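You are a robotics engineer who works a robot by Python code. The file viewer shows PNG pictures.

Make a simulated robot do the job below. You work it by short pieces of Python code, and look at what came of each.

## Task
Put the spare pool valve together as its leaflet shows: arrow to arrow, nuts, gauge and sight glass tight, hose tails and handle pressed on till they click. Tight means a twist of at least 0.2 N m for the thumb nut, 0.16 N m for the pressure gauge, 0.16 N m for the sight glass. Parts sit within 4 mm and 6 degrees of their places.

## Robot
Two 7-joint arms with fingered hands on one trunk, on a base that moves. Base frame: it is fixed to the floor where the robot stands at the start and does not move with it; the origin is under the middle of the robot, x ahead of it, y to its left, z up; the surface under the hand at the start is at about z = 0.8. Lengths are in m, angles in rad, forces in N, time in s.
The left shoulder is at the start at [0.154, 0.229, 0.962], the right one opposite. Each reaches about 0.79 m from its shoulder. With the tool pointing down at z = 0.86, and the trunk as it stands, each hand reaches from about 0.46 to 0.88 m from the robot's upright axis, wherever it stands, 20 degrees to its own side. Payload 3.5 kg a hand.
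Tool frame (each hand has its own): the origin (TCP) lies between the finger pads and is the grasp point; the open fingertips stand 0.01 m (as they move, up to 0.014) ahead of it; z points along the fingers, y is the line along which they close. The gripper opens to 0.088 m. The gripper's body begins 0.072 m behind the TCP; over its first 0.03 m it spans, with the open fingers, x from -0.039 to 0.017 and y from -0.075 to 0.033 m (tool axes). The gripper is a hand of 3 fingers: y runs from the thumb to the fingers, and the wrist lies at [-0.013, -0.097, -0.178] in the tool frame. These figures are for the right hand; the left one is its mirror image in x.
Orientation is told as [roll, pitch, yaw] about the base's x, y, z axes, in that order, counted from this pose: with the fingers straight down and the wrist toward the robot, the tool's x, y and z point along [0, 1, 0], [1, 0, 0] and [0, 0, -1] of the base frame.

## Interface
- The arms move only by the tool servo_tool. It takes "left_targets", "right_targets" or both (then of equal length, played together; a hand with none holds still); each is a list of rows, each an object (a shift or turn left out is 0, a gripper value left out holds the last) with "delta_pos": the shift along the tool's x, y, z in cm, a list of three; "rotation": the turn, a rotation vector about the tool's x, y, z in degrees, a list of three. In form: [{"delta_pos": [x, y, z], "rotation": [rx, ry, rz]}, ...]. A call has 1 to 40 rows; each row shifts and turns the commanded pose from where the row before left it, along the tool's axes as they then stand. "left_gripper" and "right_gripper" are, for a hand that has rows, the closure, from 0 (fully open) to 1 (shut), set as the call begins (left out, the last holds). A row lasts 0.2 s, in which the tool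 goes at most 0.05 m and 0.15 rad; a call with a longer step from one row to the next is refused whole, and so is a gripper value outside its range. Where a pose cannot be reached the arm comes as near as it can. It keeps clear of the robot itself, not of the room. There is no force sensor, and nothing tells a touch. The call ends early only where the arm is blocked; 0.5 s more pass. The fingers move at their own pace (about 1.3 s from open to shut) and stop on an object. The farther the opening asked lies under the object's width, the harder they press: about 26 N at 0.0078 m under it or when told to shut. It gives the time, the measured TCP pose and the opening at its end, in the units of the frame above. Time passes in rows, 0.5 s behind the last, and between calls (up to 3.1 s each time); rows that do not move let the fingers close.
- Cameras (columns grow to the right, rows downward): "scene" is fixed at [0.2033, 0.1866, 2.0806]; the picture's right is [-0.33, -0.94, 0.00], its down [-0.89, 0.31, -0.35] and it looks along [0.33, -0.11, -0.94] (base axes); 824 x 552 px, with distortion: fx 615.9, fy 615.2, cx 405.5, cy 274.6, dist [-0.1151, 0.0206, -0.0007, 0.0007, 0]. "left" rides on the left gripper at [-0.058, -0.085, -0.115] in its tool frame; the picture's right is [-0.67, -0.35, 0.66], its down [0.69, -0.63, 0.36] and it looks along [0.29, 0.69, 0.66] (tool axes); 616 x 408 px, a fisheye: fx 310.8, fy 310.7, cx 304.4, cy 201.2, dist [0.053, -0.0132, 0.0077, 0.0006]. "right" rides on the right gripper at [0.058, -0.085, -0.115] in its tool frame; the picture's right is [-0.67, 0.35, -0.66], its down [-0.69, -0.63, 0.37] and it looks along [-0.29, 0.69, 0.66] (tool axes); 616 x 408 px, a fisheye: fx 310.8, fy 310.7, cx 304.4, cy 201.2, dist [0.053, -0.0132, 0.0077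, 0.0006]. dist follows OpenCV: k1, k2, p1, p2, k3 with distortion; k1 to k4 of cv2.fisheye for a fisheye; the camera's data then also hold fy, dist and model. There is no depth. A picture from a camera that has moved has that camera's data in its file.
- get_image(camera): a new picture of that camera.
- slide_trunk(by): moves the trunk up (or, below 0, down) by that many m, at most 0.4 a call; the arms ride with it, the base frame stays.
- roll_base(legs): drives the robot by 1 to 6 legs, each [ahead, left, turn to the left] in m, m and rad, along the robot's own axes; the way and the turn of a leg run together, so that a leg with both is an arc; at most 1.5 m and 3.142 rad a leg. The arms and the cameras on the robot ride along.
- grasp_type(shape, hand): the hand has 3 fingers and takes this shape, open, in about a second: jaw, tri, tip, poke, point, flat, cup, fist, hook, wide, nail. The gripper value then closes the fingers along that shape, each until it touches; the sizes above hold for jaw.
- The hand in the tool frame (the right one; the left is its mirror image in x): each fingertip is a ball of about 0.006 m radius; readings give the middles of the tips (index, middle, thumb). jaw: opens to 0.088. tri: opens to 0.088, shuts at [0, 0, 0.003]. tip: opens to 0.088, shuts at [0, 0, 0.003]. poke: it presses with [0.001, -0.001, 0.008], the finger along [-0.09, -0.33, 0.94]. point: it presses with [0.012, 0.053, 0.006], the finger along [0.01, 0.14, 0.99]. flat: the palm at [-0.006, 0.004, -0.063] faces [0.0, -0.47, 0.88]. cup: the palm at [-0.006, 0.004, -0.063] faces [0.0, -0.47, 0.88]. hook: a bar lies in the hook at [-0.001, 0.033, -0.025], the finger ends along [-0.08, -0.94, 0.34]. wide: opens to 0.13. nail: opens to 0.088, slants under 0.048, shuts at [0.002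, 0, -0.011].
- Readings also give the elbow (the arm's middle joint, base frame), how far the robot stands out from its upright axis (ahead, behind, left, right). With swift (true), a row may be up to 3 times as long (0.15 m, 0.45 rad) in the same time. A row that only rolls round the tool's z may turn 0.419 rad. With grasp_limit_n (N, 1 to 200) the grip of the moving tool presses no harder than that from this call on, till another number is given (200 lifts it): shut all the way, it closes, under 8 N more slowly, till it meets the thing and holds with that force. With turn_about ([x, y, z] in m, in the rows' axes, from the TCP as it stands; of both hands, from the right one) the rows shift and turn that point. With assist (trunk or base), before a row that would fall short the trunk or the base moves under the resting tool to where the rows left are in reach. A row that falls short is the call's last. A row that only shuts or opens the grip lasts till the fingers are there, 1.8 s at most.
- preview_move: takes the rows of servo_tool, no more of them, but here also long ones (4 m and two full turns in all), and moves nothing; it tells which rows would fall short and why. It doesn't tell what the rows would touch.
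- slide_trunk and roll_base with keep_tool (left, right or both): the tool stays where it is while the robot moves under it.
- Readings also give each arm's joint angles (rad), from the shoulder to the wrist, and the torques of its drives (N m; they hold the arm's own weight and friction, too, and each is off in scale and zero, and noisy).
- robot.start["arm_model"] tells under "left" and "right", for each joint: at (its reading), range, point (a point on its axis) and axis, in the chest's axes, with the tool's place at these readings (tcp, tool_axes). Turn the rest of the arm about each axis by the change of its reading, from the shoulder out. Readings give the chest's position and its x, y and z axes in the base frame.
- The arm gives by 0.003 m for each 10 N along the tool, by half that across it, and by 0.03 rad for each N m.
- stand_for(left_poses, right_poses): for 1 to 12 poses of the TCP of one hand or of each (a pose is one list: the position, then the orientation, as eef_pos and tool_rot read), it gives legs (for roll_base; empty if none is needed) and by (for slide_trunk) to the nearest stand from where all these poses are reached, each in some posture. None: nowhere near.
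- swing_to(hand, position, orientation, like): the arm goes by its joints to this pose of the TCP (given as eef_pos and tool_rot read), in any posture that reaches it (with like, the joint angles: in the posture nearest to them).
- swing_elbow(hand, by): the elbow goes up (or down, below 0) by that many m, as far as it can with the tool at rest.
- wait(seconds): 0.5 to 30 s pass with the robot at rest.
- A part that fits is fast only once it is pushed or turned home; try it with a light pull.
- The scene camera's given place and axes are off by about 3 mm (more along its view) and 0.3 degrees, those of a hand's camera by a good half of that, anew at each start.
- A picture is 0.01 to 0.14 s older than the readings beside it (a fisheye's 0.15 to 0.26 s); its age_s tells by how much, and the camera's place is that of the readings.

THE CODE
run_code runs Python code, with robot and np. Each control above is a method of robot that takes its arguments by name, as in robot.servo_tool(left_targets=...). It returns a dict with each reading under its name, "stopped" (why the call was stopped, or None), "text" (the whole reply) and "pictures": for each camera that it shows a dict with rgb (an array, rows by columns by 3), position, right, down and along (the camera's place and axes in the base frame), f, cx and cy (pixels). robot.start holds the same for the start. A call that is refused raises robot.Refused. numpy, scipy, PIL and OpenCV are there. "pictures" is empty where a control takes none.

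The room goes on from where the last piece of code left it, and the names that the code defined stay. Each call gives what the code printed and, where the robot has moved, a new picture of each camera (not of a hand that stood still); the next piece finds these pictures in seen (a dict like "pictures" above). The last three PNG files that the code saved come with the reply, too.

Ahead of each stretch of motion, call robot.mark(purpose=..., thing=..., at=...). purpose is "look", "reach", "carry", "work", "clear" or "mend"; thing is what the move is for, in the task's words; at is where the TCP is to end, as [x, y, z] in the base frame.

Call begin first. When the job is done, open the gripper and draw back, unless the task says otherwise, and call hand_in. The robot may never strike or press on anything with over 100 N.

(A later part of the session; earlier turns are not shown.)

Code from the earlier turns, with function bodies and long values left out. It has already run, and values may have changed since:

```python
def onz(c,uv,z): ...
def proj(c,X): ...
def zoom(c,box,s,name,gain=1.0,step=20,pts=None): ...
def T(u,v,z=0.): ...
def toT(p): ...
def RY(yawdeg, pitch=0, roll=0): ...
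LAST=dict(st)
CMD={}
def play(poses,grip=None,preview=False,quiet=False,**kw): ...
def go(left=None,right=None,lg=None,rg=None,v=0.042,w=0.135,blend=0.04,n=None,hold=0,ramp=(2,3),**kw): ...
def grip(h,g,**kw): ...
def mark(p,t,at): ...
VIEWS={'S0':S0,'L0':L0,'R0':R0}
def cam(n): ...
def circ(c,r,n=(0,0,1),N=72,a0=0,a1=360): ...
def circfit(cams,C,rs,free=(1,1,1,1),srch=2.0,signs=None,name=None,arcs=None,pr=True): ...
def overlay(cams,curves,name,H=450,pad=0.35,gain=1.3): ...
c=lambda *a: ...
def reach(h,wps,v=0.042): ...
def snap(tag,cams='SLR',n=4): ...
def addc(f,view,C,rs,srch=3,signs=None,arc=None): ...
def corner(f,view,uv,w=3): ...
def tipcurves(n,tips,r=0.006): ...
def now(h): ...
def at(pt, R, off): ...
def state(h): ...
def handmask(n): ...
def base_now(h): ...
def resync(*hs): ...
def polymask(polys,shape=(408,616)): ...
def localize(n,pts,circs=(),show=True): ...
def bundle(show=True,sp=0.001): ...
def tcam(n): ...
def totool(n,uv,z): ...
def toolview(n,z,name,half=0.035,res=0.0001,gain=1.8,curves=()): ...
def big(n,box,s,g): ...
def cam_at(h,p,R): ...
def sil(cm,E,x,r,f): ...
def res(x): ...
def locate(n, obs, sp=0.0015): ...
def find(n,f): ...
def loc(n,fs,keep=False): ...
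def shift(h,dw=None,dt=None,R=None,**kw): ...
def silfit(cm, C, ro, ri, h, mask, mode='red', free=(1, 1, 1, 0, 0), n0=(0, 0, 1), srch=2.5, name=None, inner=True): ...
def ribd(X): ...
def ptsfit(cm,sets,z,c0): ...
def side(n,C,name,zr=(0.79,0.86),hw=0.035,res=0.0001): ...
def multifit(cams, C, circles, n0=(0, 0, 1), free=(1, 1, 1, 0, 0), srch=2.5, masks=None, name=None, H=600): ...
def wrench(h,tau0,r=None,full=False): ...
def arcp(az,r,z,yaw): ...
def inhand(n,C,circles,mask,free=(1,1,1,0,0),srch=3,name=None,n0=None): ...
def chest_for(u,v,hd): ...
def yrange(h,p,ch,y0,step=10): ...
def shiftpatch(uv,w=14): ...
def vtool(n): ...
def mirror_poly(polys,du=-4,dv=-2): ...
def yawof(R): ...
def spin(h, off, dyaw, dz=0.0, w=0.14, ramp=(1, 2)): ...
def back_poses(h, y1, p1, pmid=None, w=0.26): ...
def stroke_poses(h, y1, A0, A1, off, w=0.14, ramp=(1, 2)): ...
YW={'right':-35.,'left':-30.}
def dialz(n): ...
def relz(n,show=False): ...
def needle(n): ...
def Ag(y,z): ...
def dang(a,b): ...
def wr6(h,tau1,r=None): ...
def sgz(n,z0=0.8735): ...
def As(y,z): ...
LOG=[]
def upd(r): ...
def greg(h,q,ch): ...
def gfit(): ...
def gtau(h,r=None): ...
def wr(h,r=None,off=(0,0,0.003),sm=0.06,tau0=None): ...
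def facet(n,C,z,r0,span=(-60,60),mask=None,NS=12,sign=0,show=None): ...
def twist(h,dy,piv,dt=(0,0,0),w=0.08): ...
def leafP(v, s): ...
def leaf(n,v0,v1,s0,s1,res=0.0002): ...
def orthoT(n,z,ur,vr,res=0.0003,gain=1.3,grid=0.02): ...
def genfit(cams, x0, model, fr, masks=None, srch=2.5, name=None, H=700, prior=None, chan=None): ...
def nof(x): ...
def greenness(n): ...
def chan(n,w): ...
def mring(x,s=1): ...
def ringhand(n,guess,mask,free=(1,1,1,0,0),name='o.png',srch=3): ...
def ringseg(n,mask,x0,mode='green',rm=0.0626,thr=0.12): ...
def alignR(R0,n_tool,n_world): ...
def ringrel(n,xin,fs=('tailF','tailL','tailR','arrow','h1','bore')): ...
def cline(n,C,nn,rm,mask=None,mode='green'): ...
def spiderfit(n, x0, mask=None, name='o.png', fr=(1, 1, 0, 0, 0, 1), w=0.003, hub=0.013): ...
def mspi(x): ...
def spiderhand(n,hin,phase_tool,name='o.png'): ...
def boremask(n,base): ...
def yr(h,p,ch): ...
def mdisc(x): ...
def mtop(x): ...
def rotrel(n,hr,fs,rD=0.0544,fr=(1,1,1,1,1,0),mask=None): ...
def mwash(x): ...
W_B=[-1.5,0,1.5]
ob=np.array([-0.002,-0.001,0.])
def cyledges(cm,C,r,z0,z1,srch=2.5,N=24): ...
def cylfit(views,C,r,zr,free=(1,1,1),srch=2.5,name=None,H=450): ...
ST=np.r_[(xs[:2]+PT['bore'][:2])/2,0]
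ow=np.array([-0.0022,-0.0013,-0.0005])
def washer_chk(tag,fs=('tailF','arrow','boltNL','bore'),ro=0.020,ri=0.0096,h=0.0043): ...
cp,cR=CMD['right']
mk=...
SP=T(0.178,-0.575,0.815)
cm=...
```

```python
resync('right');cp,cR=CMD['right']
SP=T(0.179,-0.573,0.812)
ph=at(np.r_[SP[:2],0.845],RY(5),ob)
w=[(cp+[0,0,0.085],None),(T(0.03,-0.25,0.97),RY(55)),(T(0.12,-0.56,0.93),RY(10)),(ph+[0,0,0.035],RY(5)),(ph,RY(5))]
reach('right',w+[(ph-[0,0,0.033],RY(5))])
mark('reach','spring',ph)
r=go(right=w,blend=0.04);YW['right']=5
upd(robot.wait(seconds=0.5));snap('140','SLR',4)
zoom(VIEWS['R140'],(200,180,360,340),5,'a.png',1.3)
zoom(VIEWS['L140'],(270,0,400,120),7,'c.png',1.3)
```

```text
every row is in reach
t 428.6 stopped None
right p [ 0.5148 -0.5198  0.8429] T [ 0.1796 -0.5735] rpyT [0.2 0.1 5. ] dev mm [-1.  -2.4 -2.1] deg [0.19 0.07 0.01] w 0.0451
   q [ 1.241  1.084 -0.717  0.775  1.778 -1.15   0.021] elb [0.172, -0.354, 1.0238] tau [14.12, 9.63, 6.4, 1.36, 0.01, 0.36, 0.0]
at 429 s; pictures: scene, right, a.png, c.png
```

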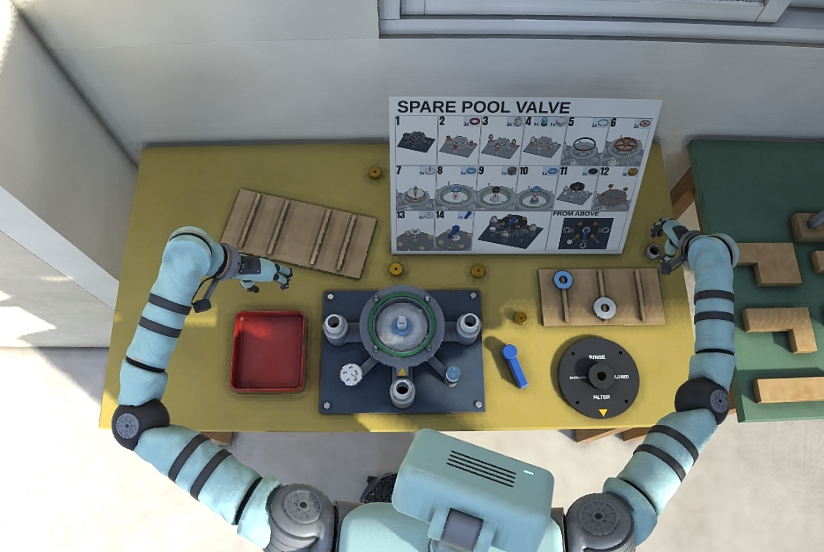

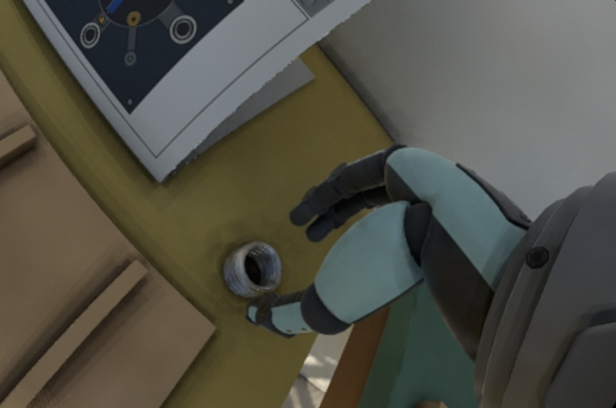

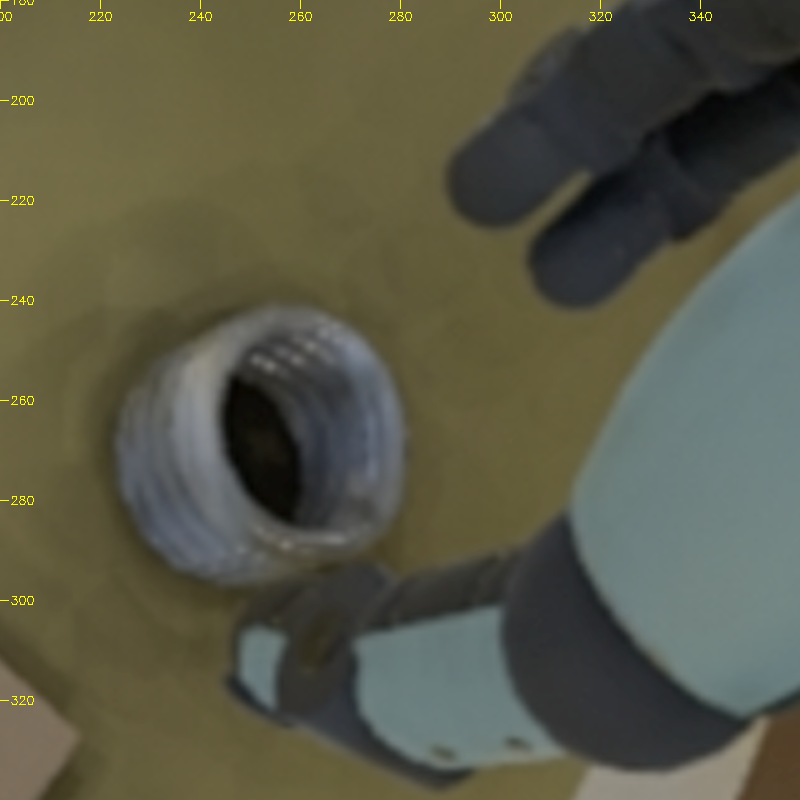

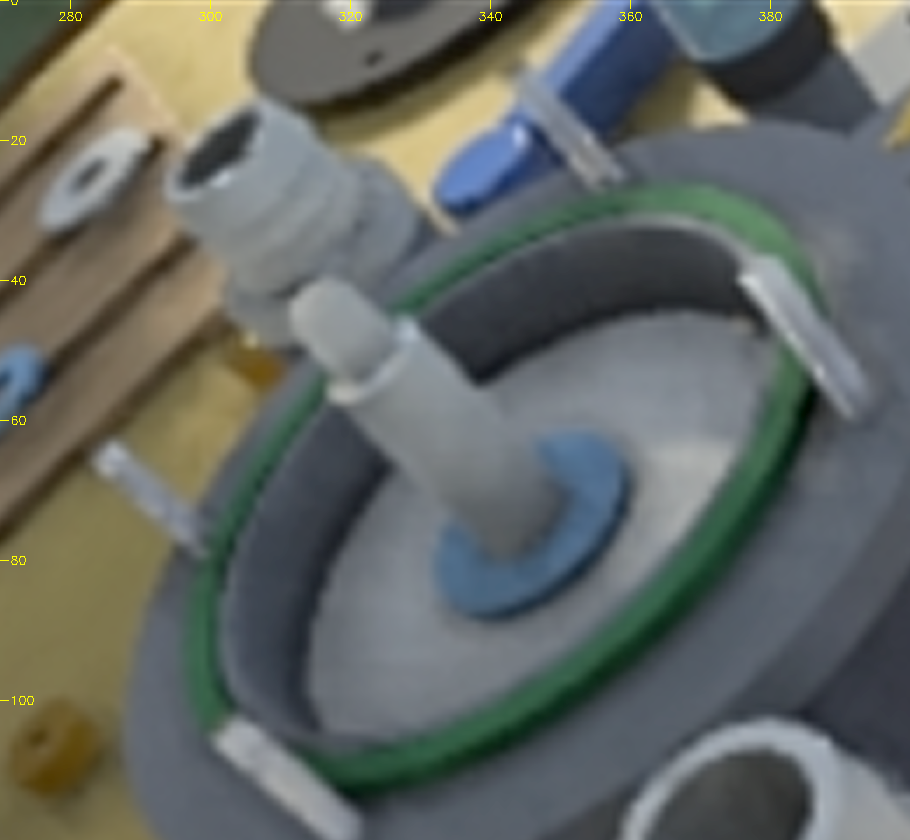

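```python
p,R=vtool('R140')
def mspr(x):
    ro,ri,h=x[5:8];n=nof(x);return x[:3],n,[(h,ro,-1,100,260),(0,ro,-1,-70,70)]
def mspr2(x):
    ro,ri,h=x[5:8];n=nof(x);return x[:3],n,[(h,ri,1,-70,70),(0,ri,1,120,240)]
W_S=[-1,-0.5,1.5]
mk=polymask([[(246,300),(270,290),(310,290),(320,240),(616,140),(616,408),(240,345)]])
xq=genfit([chan('R140',W_S),chan('S139',W_S),chan('R17',W_S)],np.r_[SP[:2],0.802,0,0,0.015,0.011,0.018],mspr,[1,1,0,0,0,1,0,1],[mk,None,None],3,None)
xq=genfit([chan('R140',W_S)],xq,mspr,[1,1,0,0,0,1,0,1],[mk],3,None)
xq2=genfit([cam('R140')],xq,mspr2,[0,0,0,0,0,0,1,0],[mk],3,None)
overlay([cam('R140'),cam('S139'),cam('R17')],[circ(xq[:3]+[0,0,dz],r_,N=48) for dz in(0,xq[7]) for r_ in (xq[5],xq2[6])],'a.png',450,0.2)
print(R.T@(xq[:3]-p))
```

```text
fit [ 0.5148 -0.5185  0.802 ] T [ 0.1793 -0.5722] [0. 0. 1.] [14.9 11.  17.1] med 0.27 210
fit [ 0.5148 -0.5183  0.802 ] T [ 0.1792 -0.5721] [0. 0. 1.] [14.9 11.  17.3] med 0.24 97
fit [ 0.5148 -0.5183  0.802 ] T [ 0.1792 -0.5721] [0. 0. 1.] [14.9 11.1 17.3] med 0.21 85
[0.0024 0.0004 0.0412]
at 429 s; pictures: a.png
```

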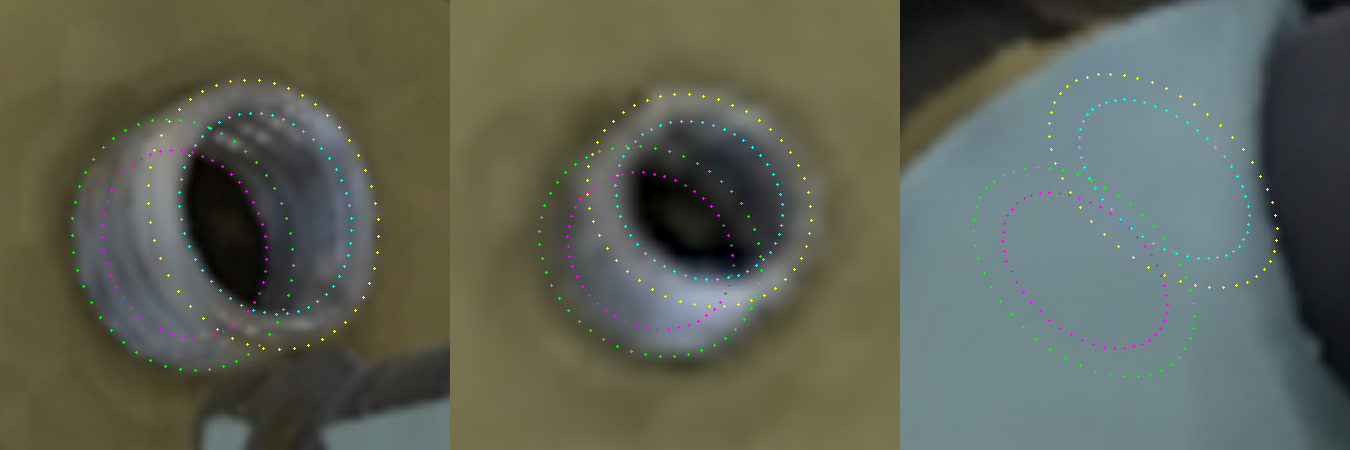

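```python
resync('right');cp,cR=CMD['right']
d=cR@np.array([0.0042,0.0014,0.028])
mark('reach','spring',cp+d)
r=go(right=[(cp+d*[1,1,0.35],None),(cp+d,None)],v=0.012,blend=0.005)
upd(robot.wait(seconds=0.5));snap('141','R',3)
p,R=vtool('R141')
xq=genfit([chan('R141',W_S)],xq,mspr,[1,1,0,0,0,0,0,0],[None],3,None)
print(R.T@(xq[:3]-p))
zoom(VIEWS['R141'],(200,180,360,340),5,'a.png',1.3)
```

```text
t 431.1 stopped None
right p [ 0.5165 -0.5142  0.8161] T [ 0.1795 -0.5676] rpyT [0.2 0.1 5. ] dev mm [-0.   2.8  0.6] deg [-0.03 -0.05 -0.02] w 0.0451
   q [ 1.199  1.052 -0.719  0.773  1.747 -1.089  0.005] elb [0.1738, -0.3494, 1.0095] tau [14.27, 9.78, 6.49, 1.2, 0.0, 0.28, 0.0]
fit [ 0.5148 -0.5207  0.802 ] T [ 0.1799 -0.5744] [0. 0. 1.] [14.9 11.  17.3] med 0.24 62
[-0.0047 -0.001   0.0123]
at 432 s; pictures: scene, right, a.png
```

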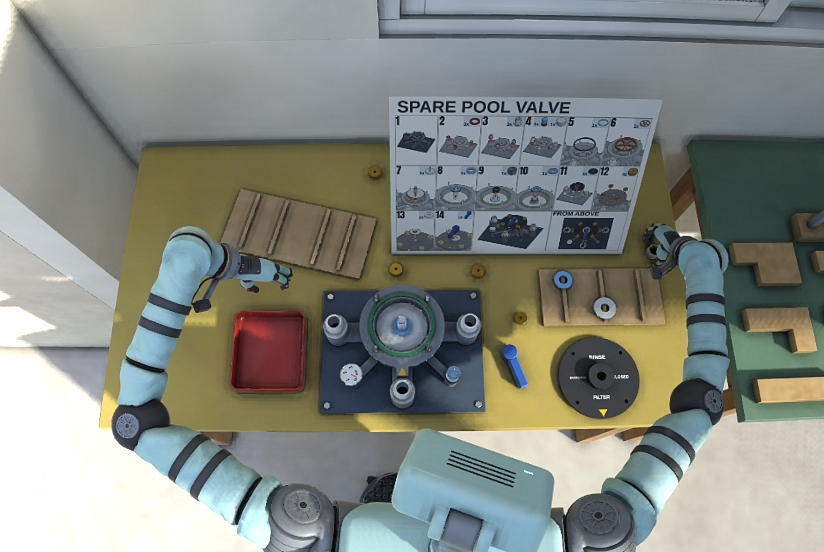

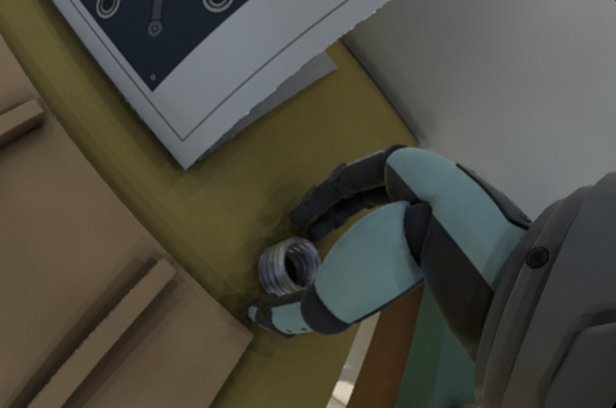

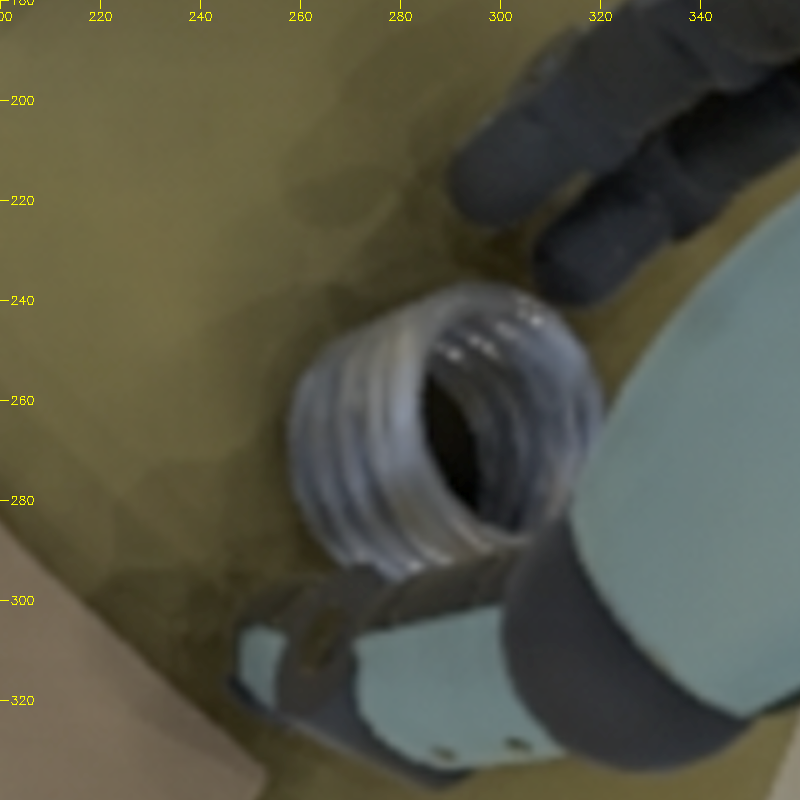

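```python
r=shift('right',dt=(-0.0026,0,0),rg=1.0,v=0.003,hold=3,grasp_limit_n=5)
upd(robot.wait(seconds=0.5));snap('142','R',3)
p,R=vtool('R142');print(np.array(LAST['right_fingertips']).round(4),LAST['right_gripper_width'] if 'right_gripper_width' in LAST else '')
xq=genfit([chan('R142',W_S)],np.r_[p+R@np.array([-0.002,-0.001,0.0125]),xq[3:]],mspr,[1,1,0,0,0,0,0,0],[None],3,None)
print(R.T@(xq[:3]-p))
zoom(VIEWS['R142'],(200,180,360,340),5,'a.png',1.3)
```

```text
t 433.8 stopped None
right p [ 0.517  -0.5162  0.8168] T [ 0.1806 -0.5694] rpyT [0.1 0.1 5. ] dev mm [1.  1.7 1.6] deg [-0.15 -0.03  0.01] w 0.0181
   q [ 1.204  1.049 -0.714  0.754  1.752 -1.093 -0.012] elb [0.1747, -0.3501, 1.0106] tau [13.96, 9.77, 6.21, 1.25, 0.01, 0.24, -0.03]
[[ 0.0051  0.0106  0.0027]
 [-0.0099  0.0154  0.0043]
 [-0.0003 -0.0182  0.0031]] 
fit [ 0.5144 -0.5211  0.8022] T [ 0.1796 -0.5748] [0. 0. 1.] [14.9 11.  17.3] med 0.36 13
[-0.0033 -0.0013  0.0125]
at 434 s; pictures: scene, right, a.png
```

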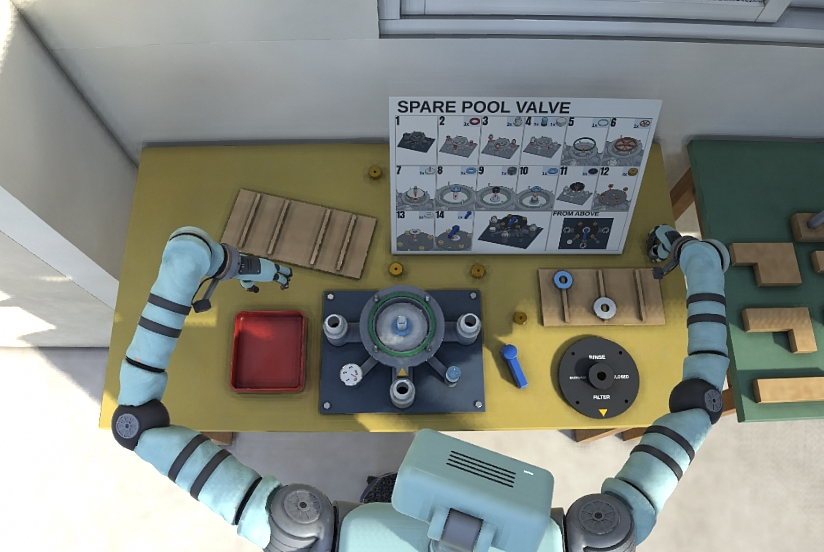

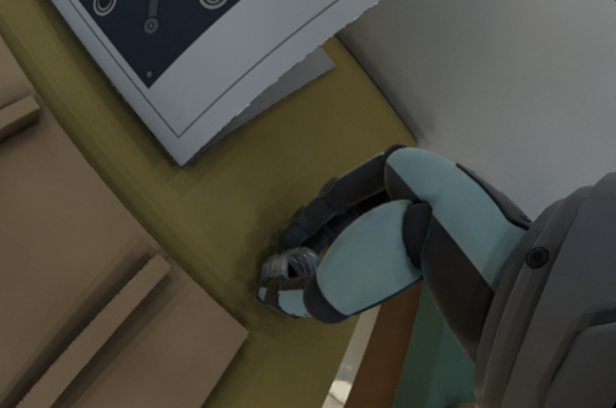

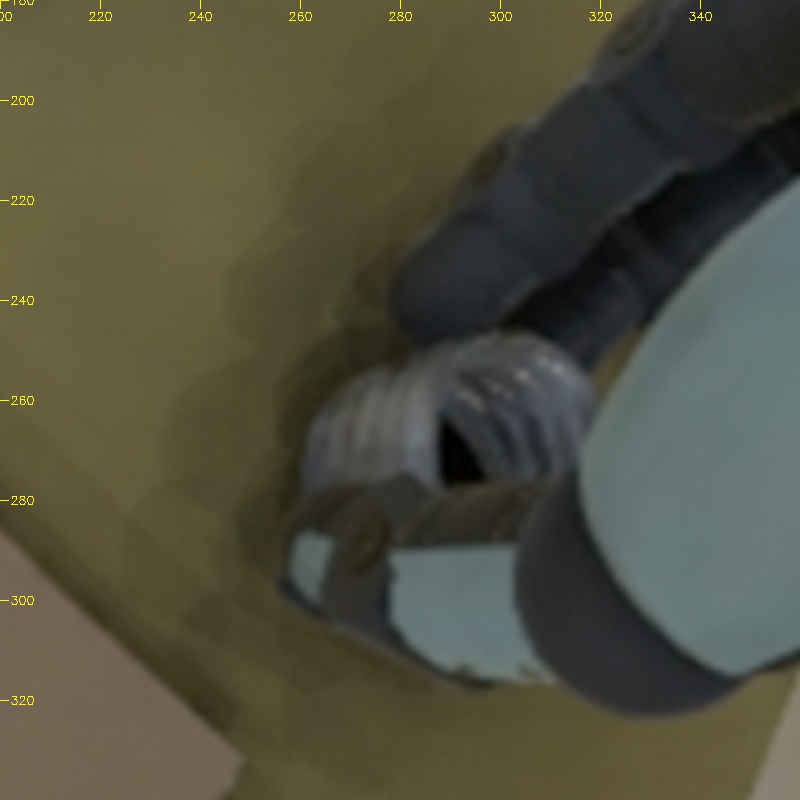

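```python
for l_ in LOG[-3:]:print(l_['time'] if 'time' in l_ else '',np.array(l_['right_fingertips']).round(4).tolist())
upd(robot.wait(seconds=0.5));print(np.array(LAST['right_fingertips']).round(4).tolist());snap('143','R',4)
tc=tcam('R143')
def tcirc(C,r,n=(0,0,1)):return circ(np.array(C),r,n,48)
overlay([tc],[tcirc([-0.0072,-0.002,z],r_) for z in(0.0125,0.0125-0.0173) for r_ in(0.015,0.011)],'a.png',800,0.3,1.6)
```

```text
[[0.0053, 0.0284, 0.0036], [-0.0086, 0.0293, 0.004], [-0.0004, -0.0302, 0.0032]]
 [[0.0051, 0.0106, 0.0027], [-0.009, 0.0161, 0.005], [-0.0003, -0.0182, 0.0031]]
 [[0.0051, 0.0106, 0.0027], [-0.0099, 0.0154, 0.0043], [-0.0003, -0.0182, 0.0031]]
[[0.0051, 0.0106, 0.0027], [-0.0099, 0.0154, 0.0043], [-0.0003, -0.0182, 0.0031]]
at 435 s; pictures: scene, a.png
```

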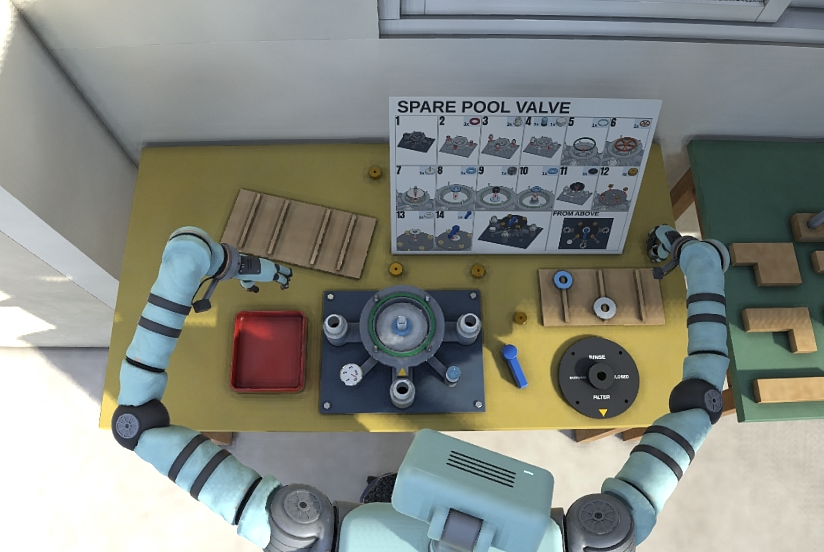

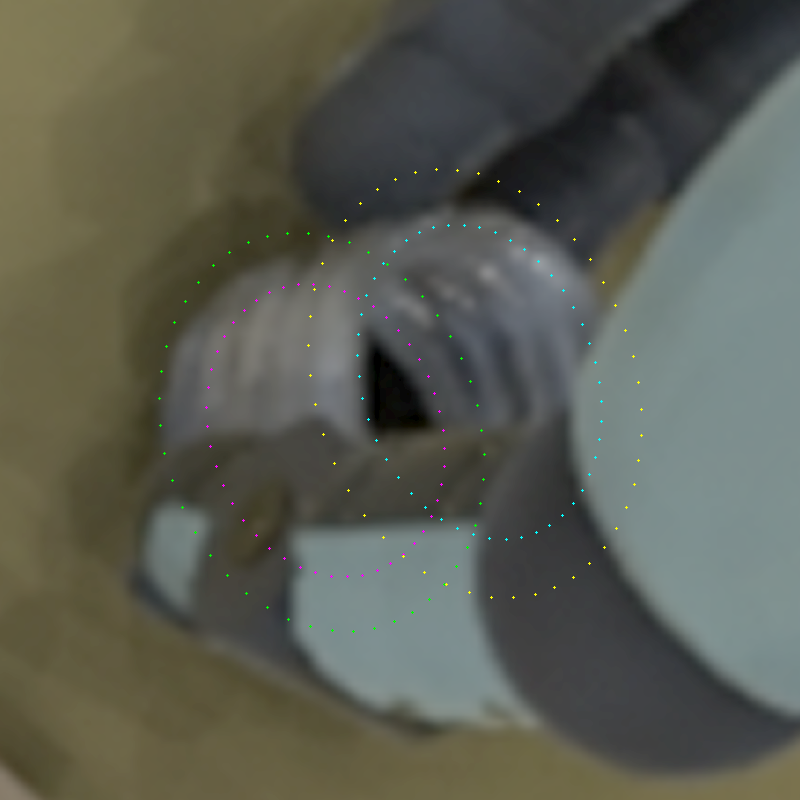

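```python
mS=polymask([[(250,279),(282,274),(288,277),(314,275),(318,255),(330,240),(616,140),(616,408),(240,345)]])
p,R=vtool('R143')
def mspr3(x):
    ro,ri,h=x[5:8];n=nof(x);return x[:3],n,[(h,ro,0,100,260),(0,ro,0,-85,85),(h,ri,1,-60,60),(0,ri,1,130,230)]
for s0 in([-0.008,-0.004,0.0125],[-0.009,-0.005,0.0125],[-0.007,-0.005,0.0125]):
    xq=genfit([cam('R143')],np.r_[p+R@np.array(s0),0,0,0.0149,0.011,0.0173],mspr3,[1,1,0,0,0,0,0,0],[mS],2.5,None);print(R.T@(xq[:3]-p))
xq2=genfit([cam('R143')],xq,mspr3,[1,1,0,1,1,0,0,0],[mS],2.5,'a.png');print(R.T@(xq2[:3]-p),R.T@nof(xq2))
```

```text
fit [ 0.5105 -0.5255  0.8021] T [ 0.1774 -0.5803] [0. 0. 1.] [14.9 11.  17.3] med 0.33 68
[-0.0085 -0.004   0.0125]
fit [ 0.5106 -0.5256  0.8021] T [ 0.1775 -0.5803] [0. 0. 1.] [14.9 11.  17.3] med 0.31 67
[-0.0085 -0.0039  0.0125]
fit [ 0.5106 -0.5255  0.8021] T [ 0.1775 -0.5803] [0. 0. 1.] [14.9 11.  17.3] med 0.3 68
[-0.0085 -0.0039  0.0125]
fit [ 0.5106 -0.5254  0.8021] T [ 0.1774 -0.5802] [ 0.009 -0.012  1.   ] [14.9 11.  17.3] med 0.16 64
[-0.0084 -0.004   0.0125] [-0.0052  0.009  -0.9999]
at 435 s; pictures: a.png
```

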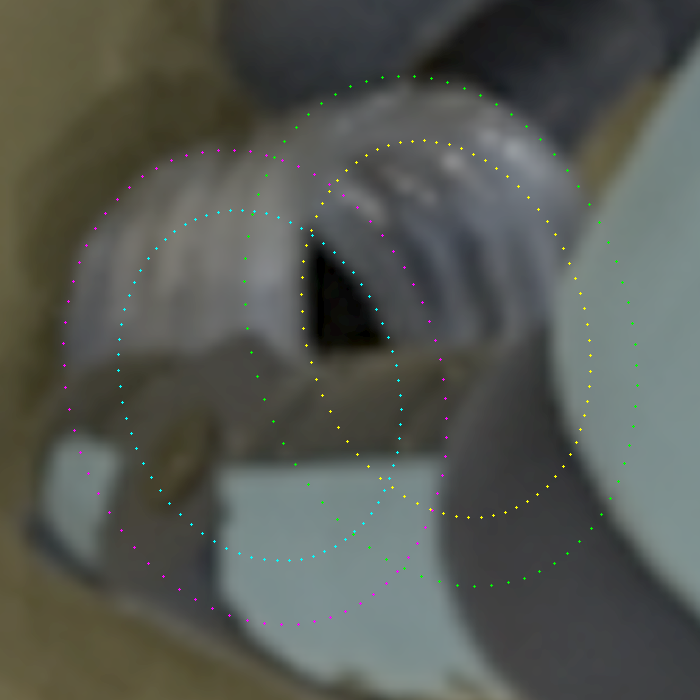

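```python
resync('right');cp,cR=CMD['right']
mark('mend','spring',cp+cR@np.array([-0.0075,-0.002,0.001]))
P_=[(cp+cR@np.array([-0.0075,-0.002,0.001])*f,cR) for f in(0,0.25,0.7,1)]
r=play({'right':P_},{'right':0.55})
upd(robot.wait(seconds=0.5));snap('144','R',4)
p,R=vtool('R144');print(np.array(LAST['right_fingertips']).round(4).tolist())
mS0=polymask([[(245,297),(275,288),(283,291),(312,286),(316,262),(330,240),(616,140),(616,408),(240,345)]])
xq=genfit([cam('R144')],np.r_[p+R@np.array([-0.001,-0.002,0.0115]),0,0,0.0149,0.011,0.0173],mspr3,[1,1,0,0,0,0,0,0],[mS0],3,'a.png');print(R.T@(xq[:3]-p))
```

```text
t 437.1 stopped None
right p [ 0.5116 -0.5241  0.8146] T [ 0.178  -0.5786] rpyT [0.2 0.1 5. ] dev mm [-1.3 -0.  -0.1] deg [ 0.01 -0.02 -0.  ] w 0.0392
   q [ 1.204  1.047 -0.702  0.723  1.766 -1.098 -0.049] elb [0.1747, -0.3501, 1.0106] tau [15.34, 8.87, 6.58, 1.06, 0.14, 0.25, -0.06]
[[0.0057, 0.0248, 0.0031], [-0.0101, 0.026, 0.0031], [-0.0001, -0.0261, 0.0033]]
fit [ 0.5109 -0.5258  0.8033] T [ 0.1779 -0.5804] [0. 0. 1.] [14.9 11.  17.3] med 0.3 139
[-0.0005 -0.0012  0.0115]
at 438 s; pictures: scene, right, a.png
```

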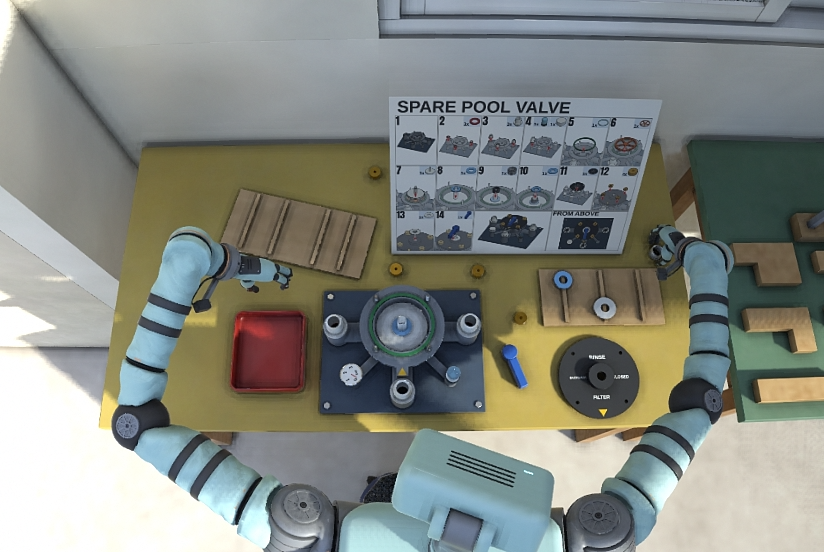

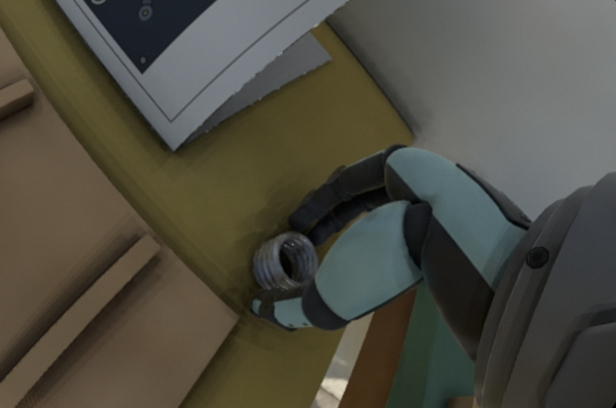

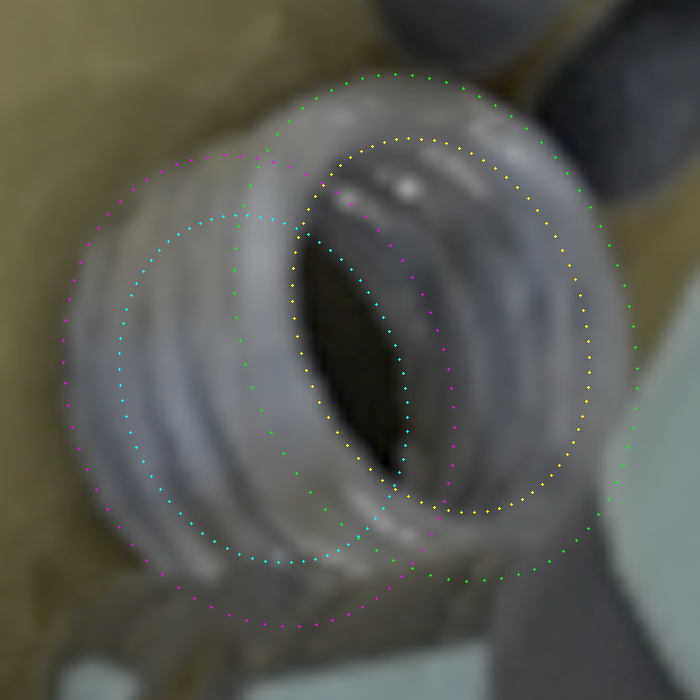

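```python
mark('reach','spring',CMD['right'][0])
r=grip('right',1.0,grasp_limit_n=5)
upd(robot.wait(seconds=0.5));snap('145','R',4)
p,R=vtool('R145');print(np.array(LAST['right_fingertips']).round(4).tolist())
xq=genfit([cam('R145')],np.r_[p+R@np.array([-0.001,-0.002,0.0115]),0,0,0.0149,0.011,0.0173],mspr3,[1,1,0,1,1,0,0,0],[mS],3,'a.png');print(R.T@(xq[:3]-p),R.T@nof(xq))
```

```text
t 439.1 stopped None
right p [ 0.5117 -0.5241  0.8144] T [ 0.1781 -0.5785] rpyT [0.2 0.1 5. ] dev mm [-1.2 -0.  -0.3] deg [ 0.01 -0.02 -0.  ] w 0.0248
   q [ 1.204  1.047 -0.702  0.723  1.766 -1.098 -0.049] elb [0.1749, -0.3496, 1.0128] tau [14.67, 9.44, 6.45, 1.12, 0.06, 0.32, -0.04]
tips [[0.0052, 0.0188, 0.0028], [-0.0084, 0.0197, 0.0029], [0.0, -0.0181, 0.0027]]
[[0.0052, 0.0188, 0.0028], [-0.0084, 0.0197, 0.0029], [0.001, -0.0185, 0.0035]]
fit [ 0.5119 -0.5258  0.8032] T [ 0.1788 -0.5801] [ 0.022 -0.005  1.   ] [14.9 11.  17.3] med 0.25 125
[-0.0002 -0.0003  0.0115] [ 0.0029  0.018  -0.9998]
at 440 s; pictures: scene, right, a.png
```

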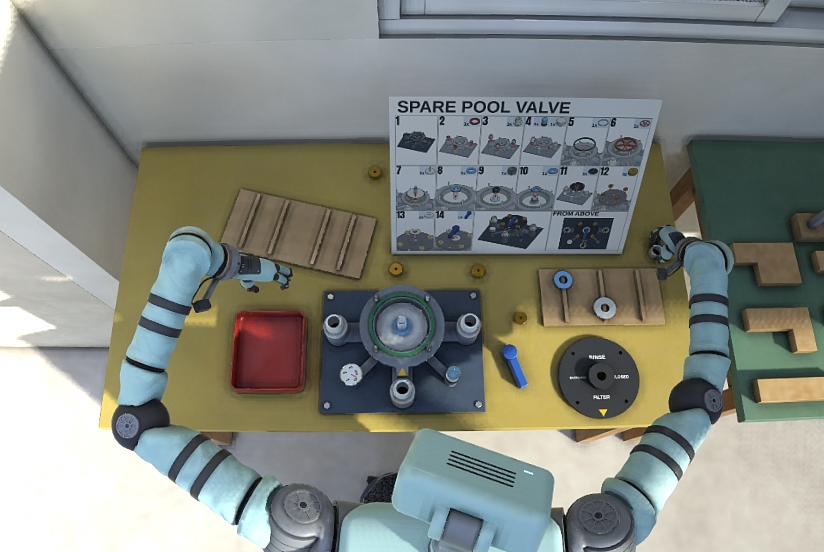

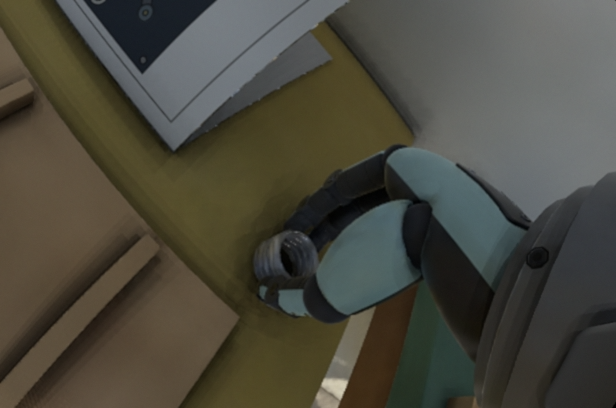

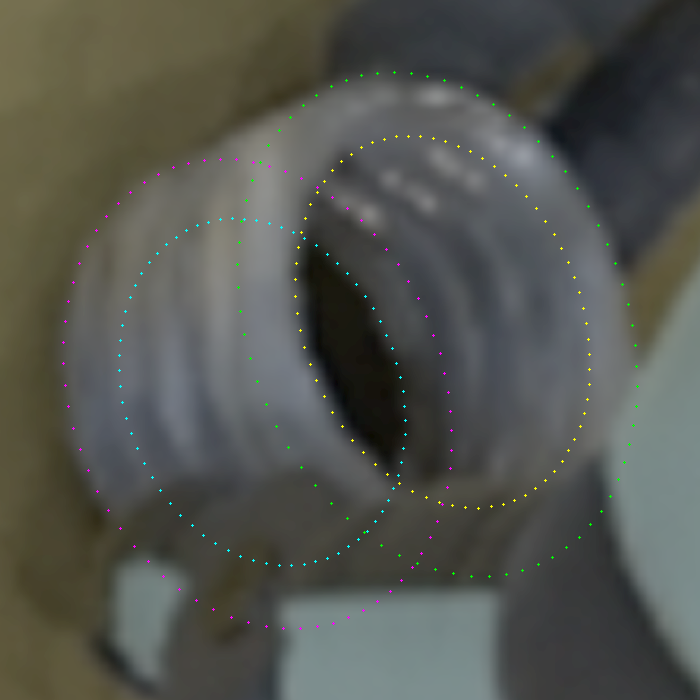

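```python
resync('right');cp,cR=CMD['right']
osp=np.array([-0.0006,0.0,0.0122])
ph=at(np.r_[ST[:2],0.938],RY(90),osp)
w=[(cp+[0,0,0.06],None),(T(0.10,-0.52,0.94),RY(15)),(T(0.02,-0.25,0.975),RY(65)),(ph+[0,0,0.02],RY(90)),(ph,RY(90))]
reach('right',w)
mark('carry','spring',ph)
r=go(right=w,blend=0.035);YW['right']=90
upd(robot.wait(seconds=0.5));snap('146','SLR',4)
p,R=loc('R146',['tailF','tailL','arrow','boltNL','bore'])
xq=genfit([cam('R146')],np.r_[p+R@osp,0,0,0.0149,0.011,0.0173],mspr3,[1,1,0,1,1,0,0,0],[mS],3,'a.png');print(R.T@(xq[:3]-p),R.T@nof(xq),'stem in tool',R.T@(np.r_[ST[:2],p[2]]-p))
zoom(VIEWS['L146'],(270,0,400,120),7,'c.png',1.3)
```

```text
every row is in reach
t 444.7 stopped None
right p [0.5251 0.0799 0.9493] T [-0.0029 -0.0021] rpyT [ 0.2  0.1 89.8] dev mm [ 2.9 -0.6 -0.9] deg [-0.05  0.2  -0.2 ] w 0.025
   q [ 1.621  0.522 -0.925  1.559  2.056 -1.501  0.138] elb [0.3175, -0.2212, 1.0487] tau [16.17, 3.53, 9.09, 0.55, 0.06, 0.33, -0.03]
R146 corr [ 0.5 -1.6  0.9] [-0.03 -0.02 -0.05] {'tailF': 0.2, 'tailL': 0.4, 'arrow': 0.2, 'boltNL': 0.5, 'bore': 0.3}
  tool [0.5248 0.0806 0.9483] [-0.0034 -0.0016]
fit [0.5252 0.0807 0.9361] T [-0.0031 -0.0013] [-0.003  0.01   1.   ] [14.9 11.  17.3] med 0.23 115
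[-0.0003  0.0003  0.0122] [ 0.0064  0.0051 -1.    ] stem in tool [ 0.0018 -0.001   0.    ]
at 445 s; pictures: scene, right, a.png, c.png
```

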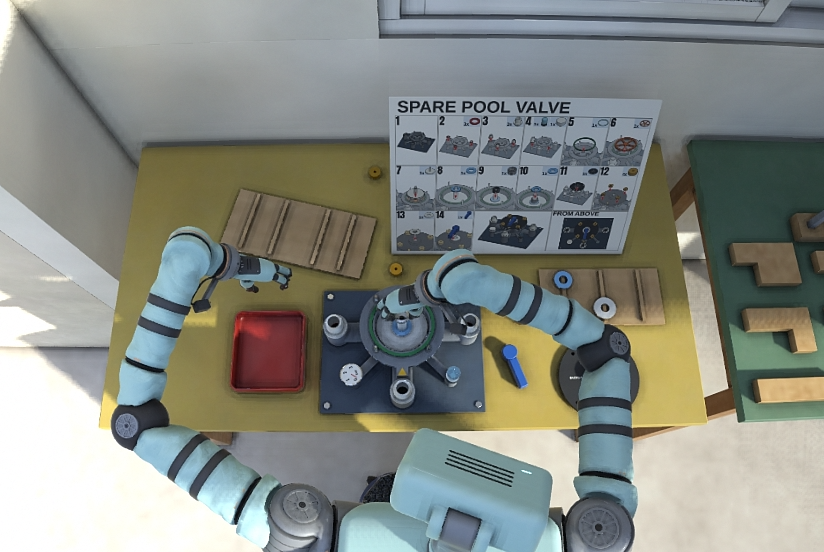

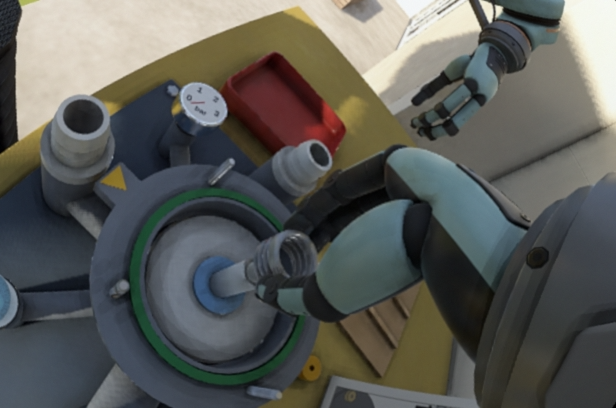

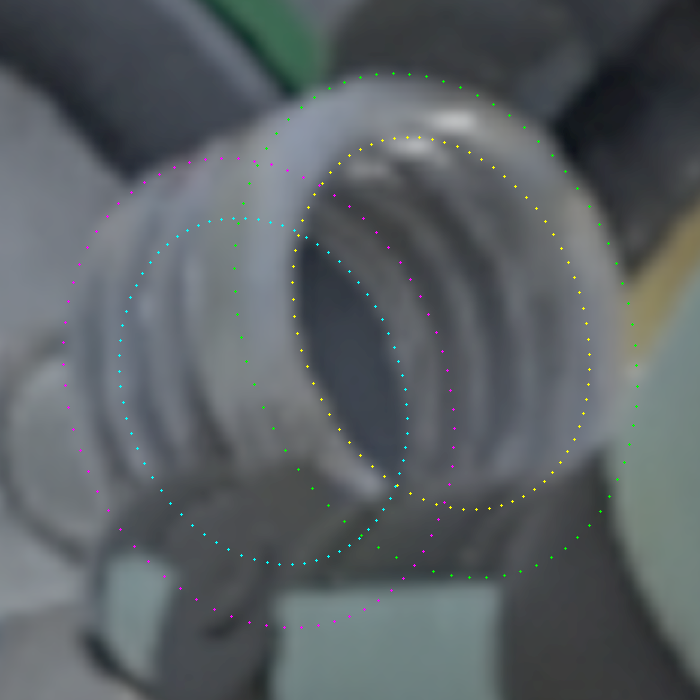

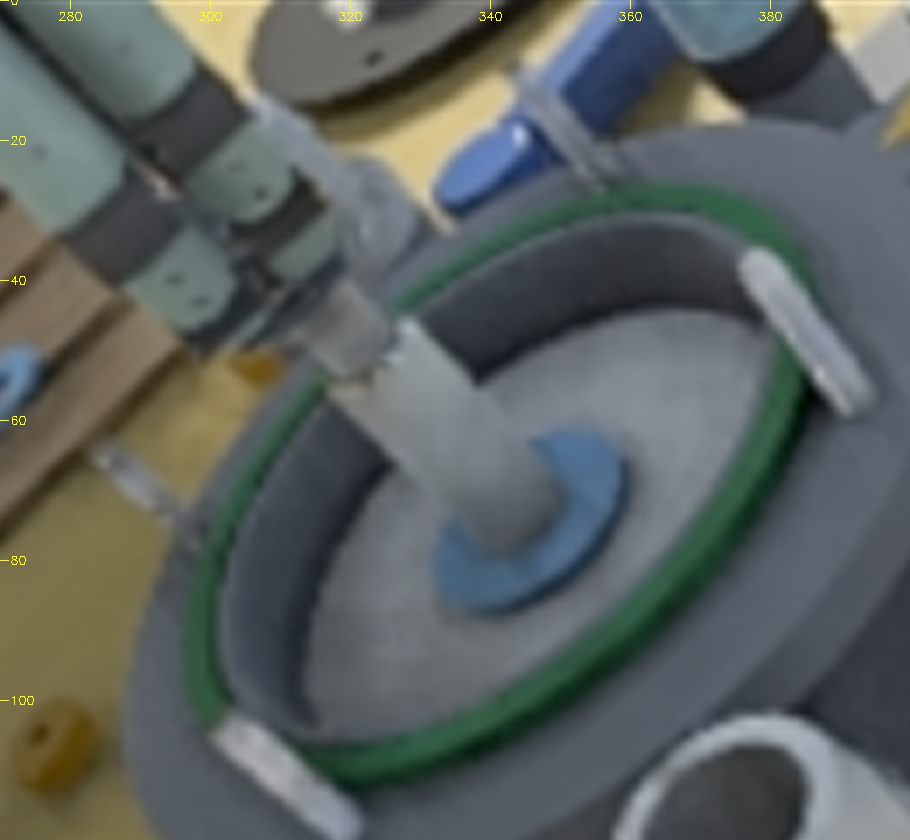

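```python
resync('right');cp,cR=CMD['right']
d=R@np.array([0.0021,-0.0013,0]);d[2]=-0.027
mark('carry','spring',cp+d)
r=go(right=[(cp+d*[1,1,0.2],RY(90)),(cp+d,RY(90))],v=0.007,blend=0.004)
upd(robot.wait(seconds=0.5));snap('147','R',4)
p,R=loc('R147',['tailF','arrow','boltNL','bore'])
xq=genfit([cam('R147')],np.r_[p+R@osp,0,0,0.0149,0.011,0.0173],mspr3,[1,1,0,1,1,0,0,0],[mS],3,'a.png');print(R.T@(xq[:3]-p),R.T@nof(xq),'stem in tool',R.T@(np.r_[ST[:2],p[2]]-p))
```

```text
t 446.8 stopped None
right p [0.5185 0.0804 0.9235] T [-0.0093 -0.0038] rpyT [ 0.1  0.  90.4] dev mm [-4.   1.5  1.8] deg [0.02 0.05 0.43] w 0.0245
   q [ 1.569  0.518 -0.939  1.587  2.007 -1.47   0.117] elb [0.311, -0.2256, 1.033] tau [15.57, 3.78, 8.89, 1.17, 0.28, 0.31, 0.02]
R147 corr [-0.4 -0.3  0.5] [-0.12  0.   -0.12] {'tailF': 0.2, 'arrow': 0.2, 'boltNL': 0.9, 'bore': 0.3}
  tool [0.5206 0.0813 0.9234] [-0.0076 -0.0023]
fit [0.5234 0.081  0.9112] T [-0.0048 -0.0016] [-0.134  0.057  0.989] [14.9 11.  17.3] med 0.22 101
[-0.0028  0.0007  0.0122] [ 0.1455  0.0064 -0.9893] stem in tool [-0.0024 -0.0003  0.    ]
at 447 s; pictures: scene, right, a.png
```

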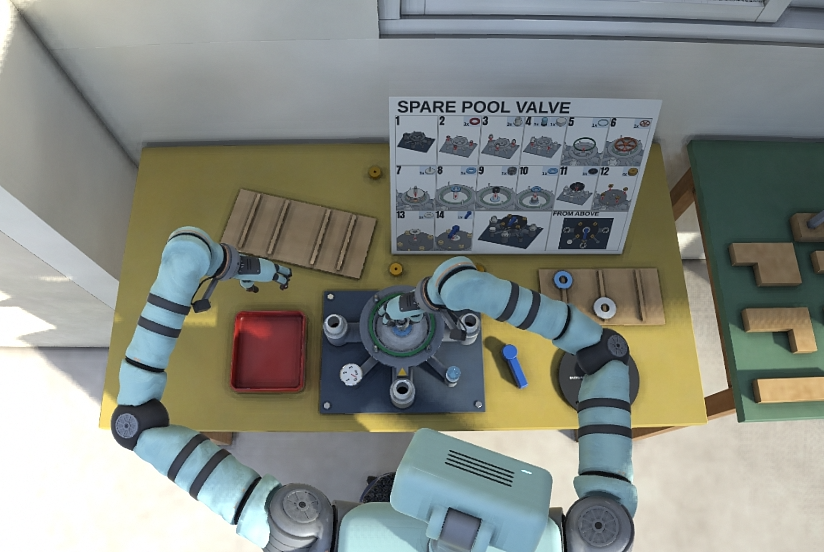

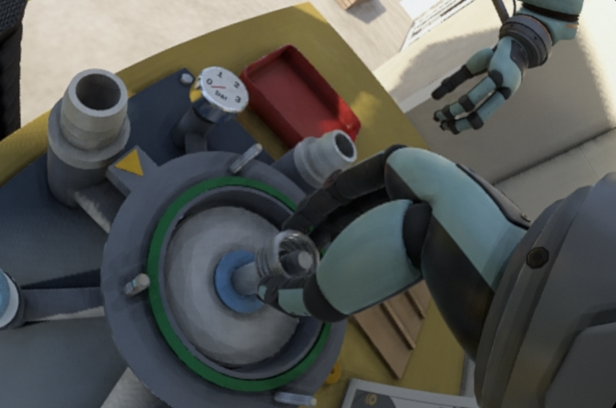

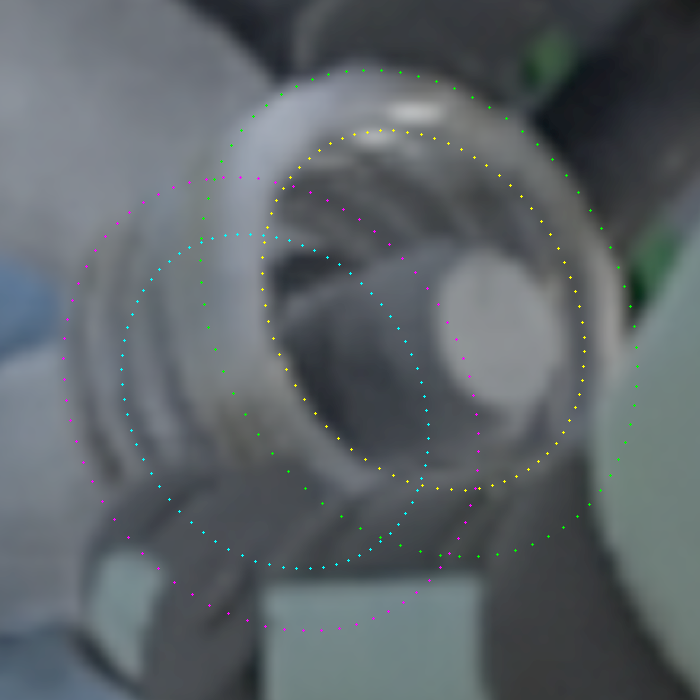

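```python
resync('right');cp,cR=CMD['right']
d=R@np.array([-0.002,-0.0004,0]);d[2]=-0.034
r=go(right=[(cp+d*[1,1,0.08],RY(90)),(cp+d,RY(90))],v=0.007,blend=0.002)
upd(robot.wait(seconds=0.5));snap('148','R',4)
p,R=loc('R148',['tailF','arrow','boltNL','bore'])
xq=genfit([cam('R148')],np.r_[p+R@osp,0,0,0.0149,0.011,0.0173],mspr3,[1,1,0,1,1,0,0,0],[mS],3,'a.png');print(R.T@(xq[:3]-p),R.T@nof(xq),'stem in tool',R.T@(np.r_[ST[:2],p[2]]-p))
```

```text
t 449.4 stopped None
right p [0.5212 0.0774 0.8876] T [-0.0058 -0.0058] rpyT [-0.2 -0.1 90. ] dev mm [-0.1 -2.3 -2.2] deg [-0.   -0.18 -0.02] w 0.0245
   q [ 1.496  0.503 -0.958  1.588  1.927 -1.422  0.073] elb [0.3075, -0.2238, 1.0056] tau [15.34, 3.01, 9.21, 0.89, 0.05, 0.36, -0.09]
R148 corr [ 0.2 -1.1  0.9] [-0.14 -0.01 -0.09] {'tailF': 0.2, 'arrow': 0.2, 'boltNL': 0.8, 'bore': 0.2}
  tool [0.5222 0.0795 0.8876] [-0.0055 -0.0034]
fit [0.5232 0.0799 0.8754] T [-0.0047 -0.0028] [-0.03 -0.    1.  ] [14.9 11.  17.3] med 0.24 97
[-0.0008  0.0006  0.0122] [ 0.0232 -0.0108 -0.9997] stem in tool [-0.0003  0.0009  0.    ]
at 450 s; pictures: scene, right, a.png
```

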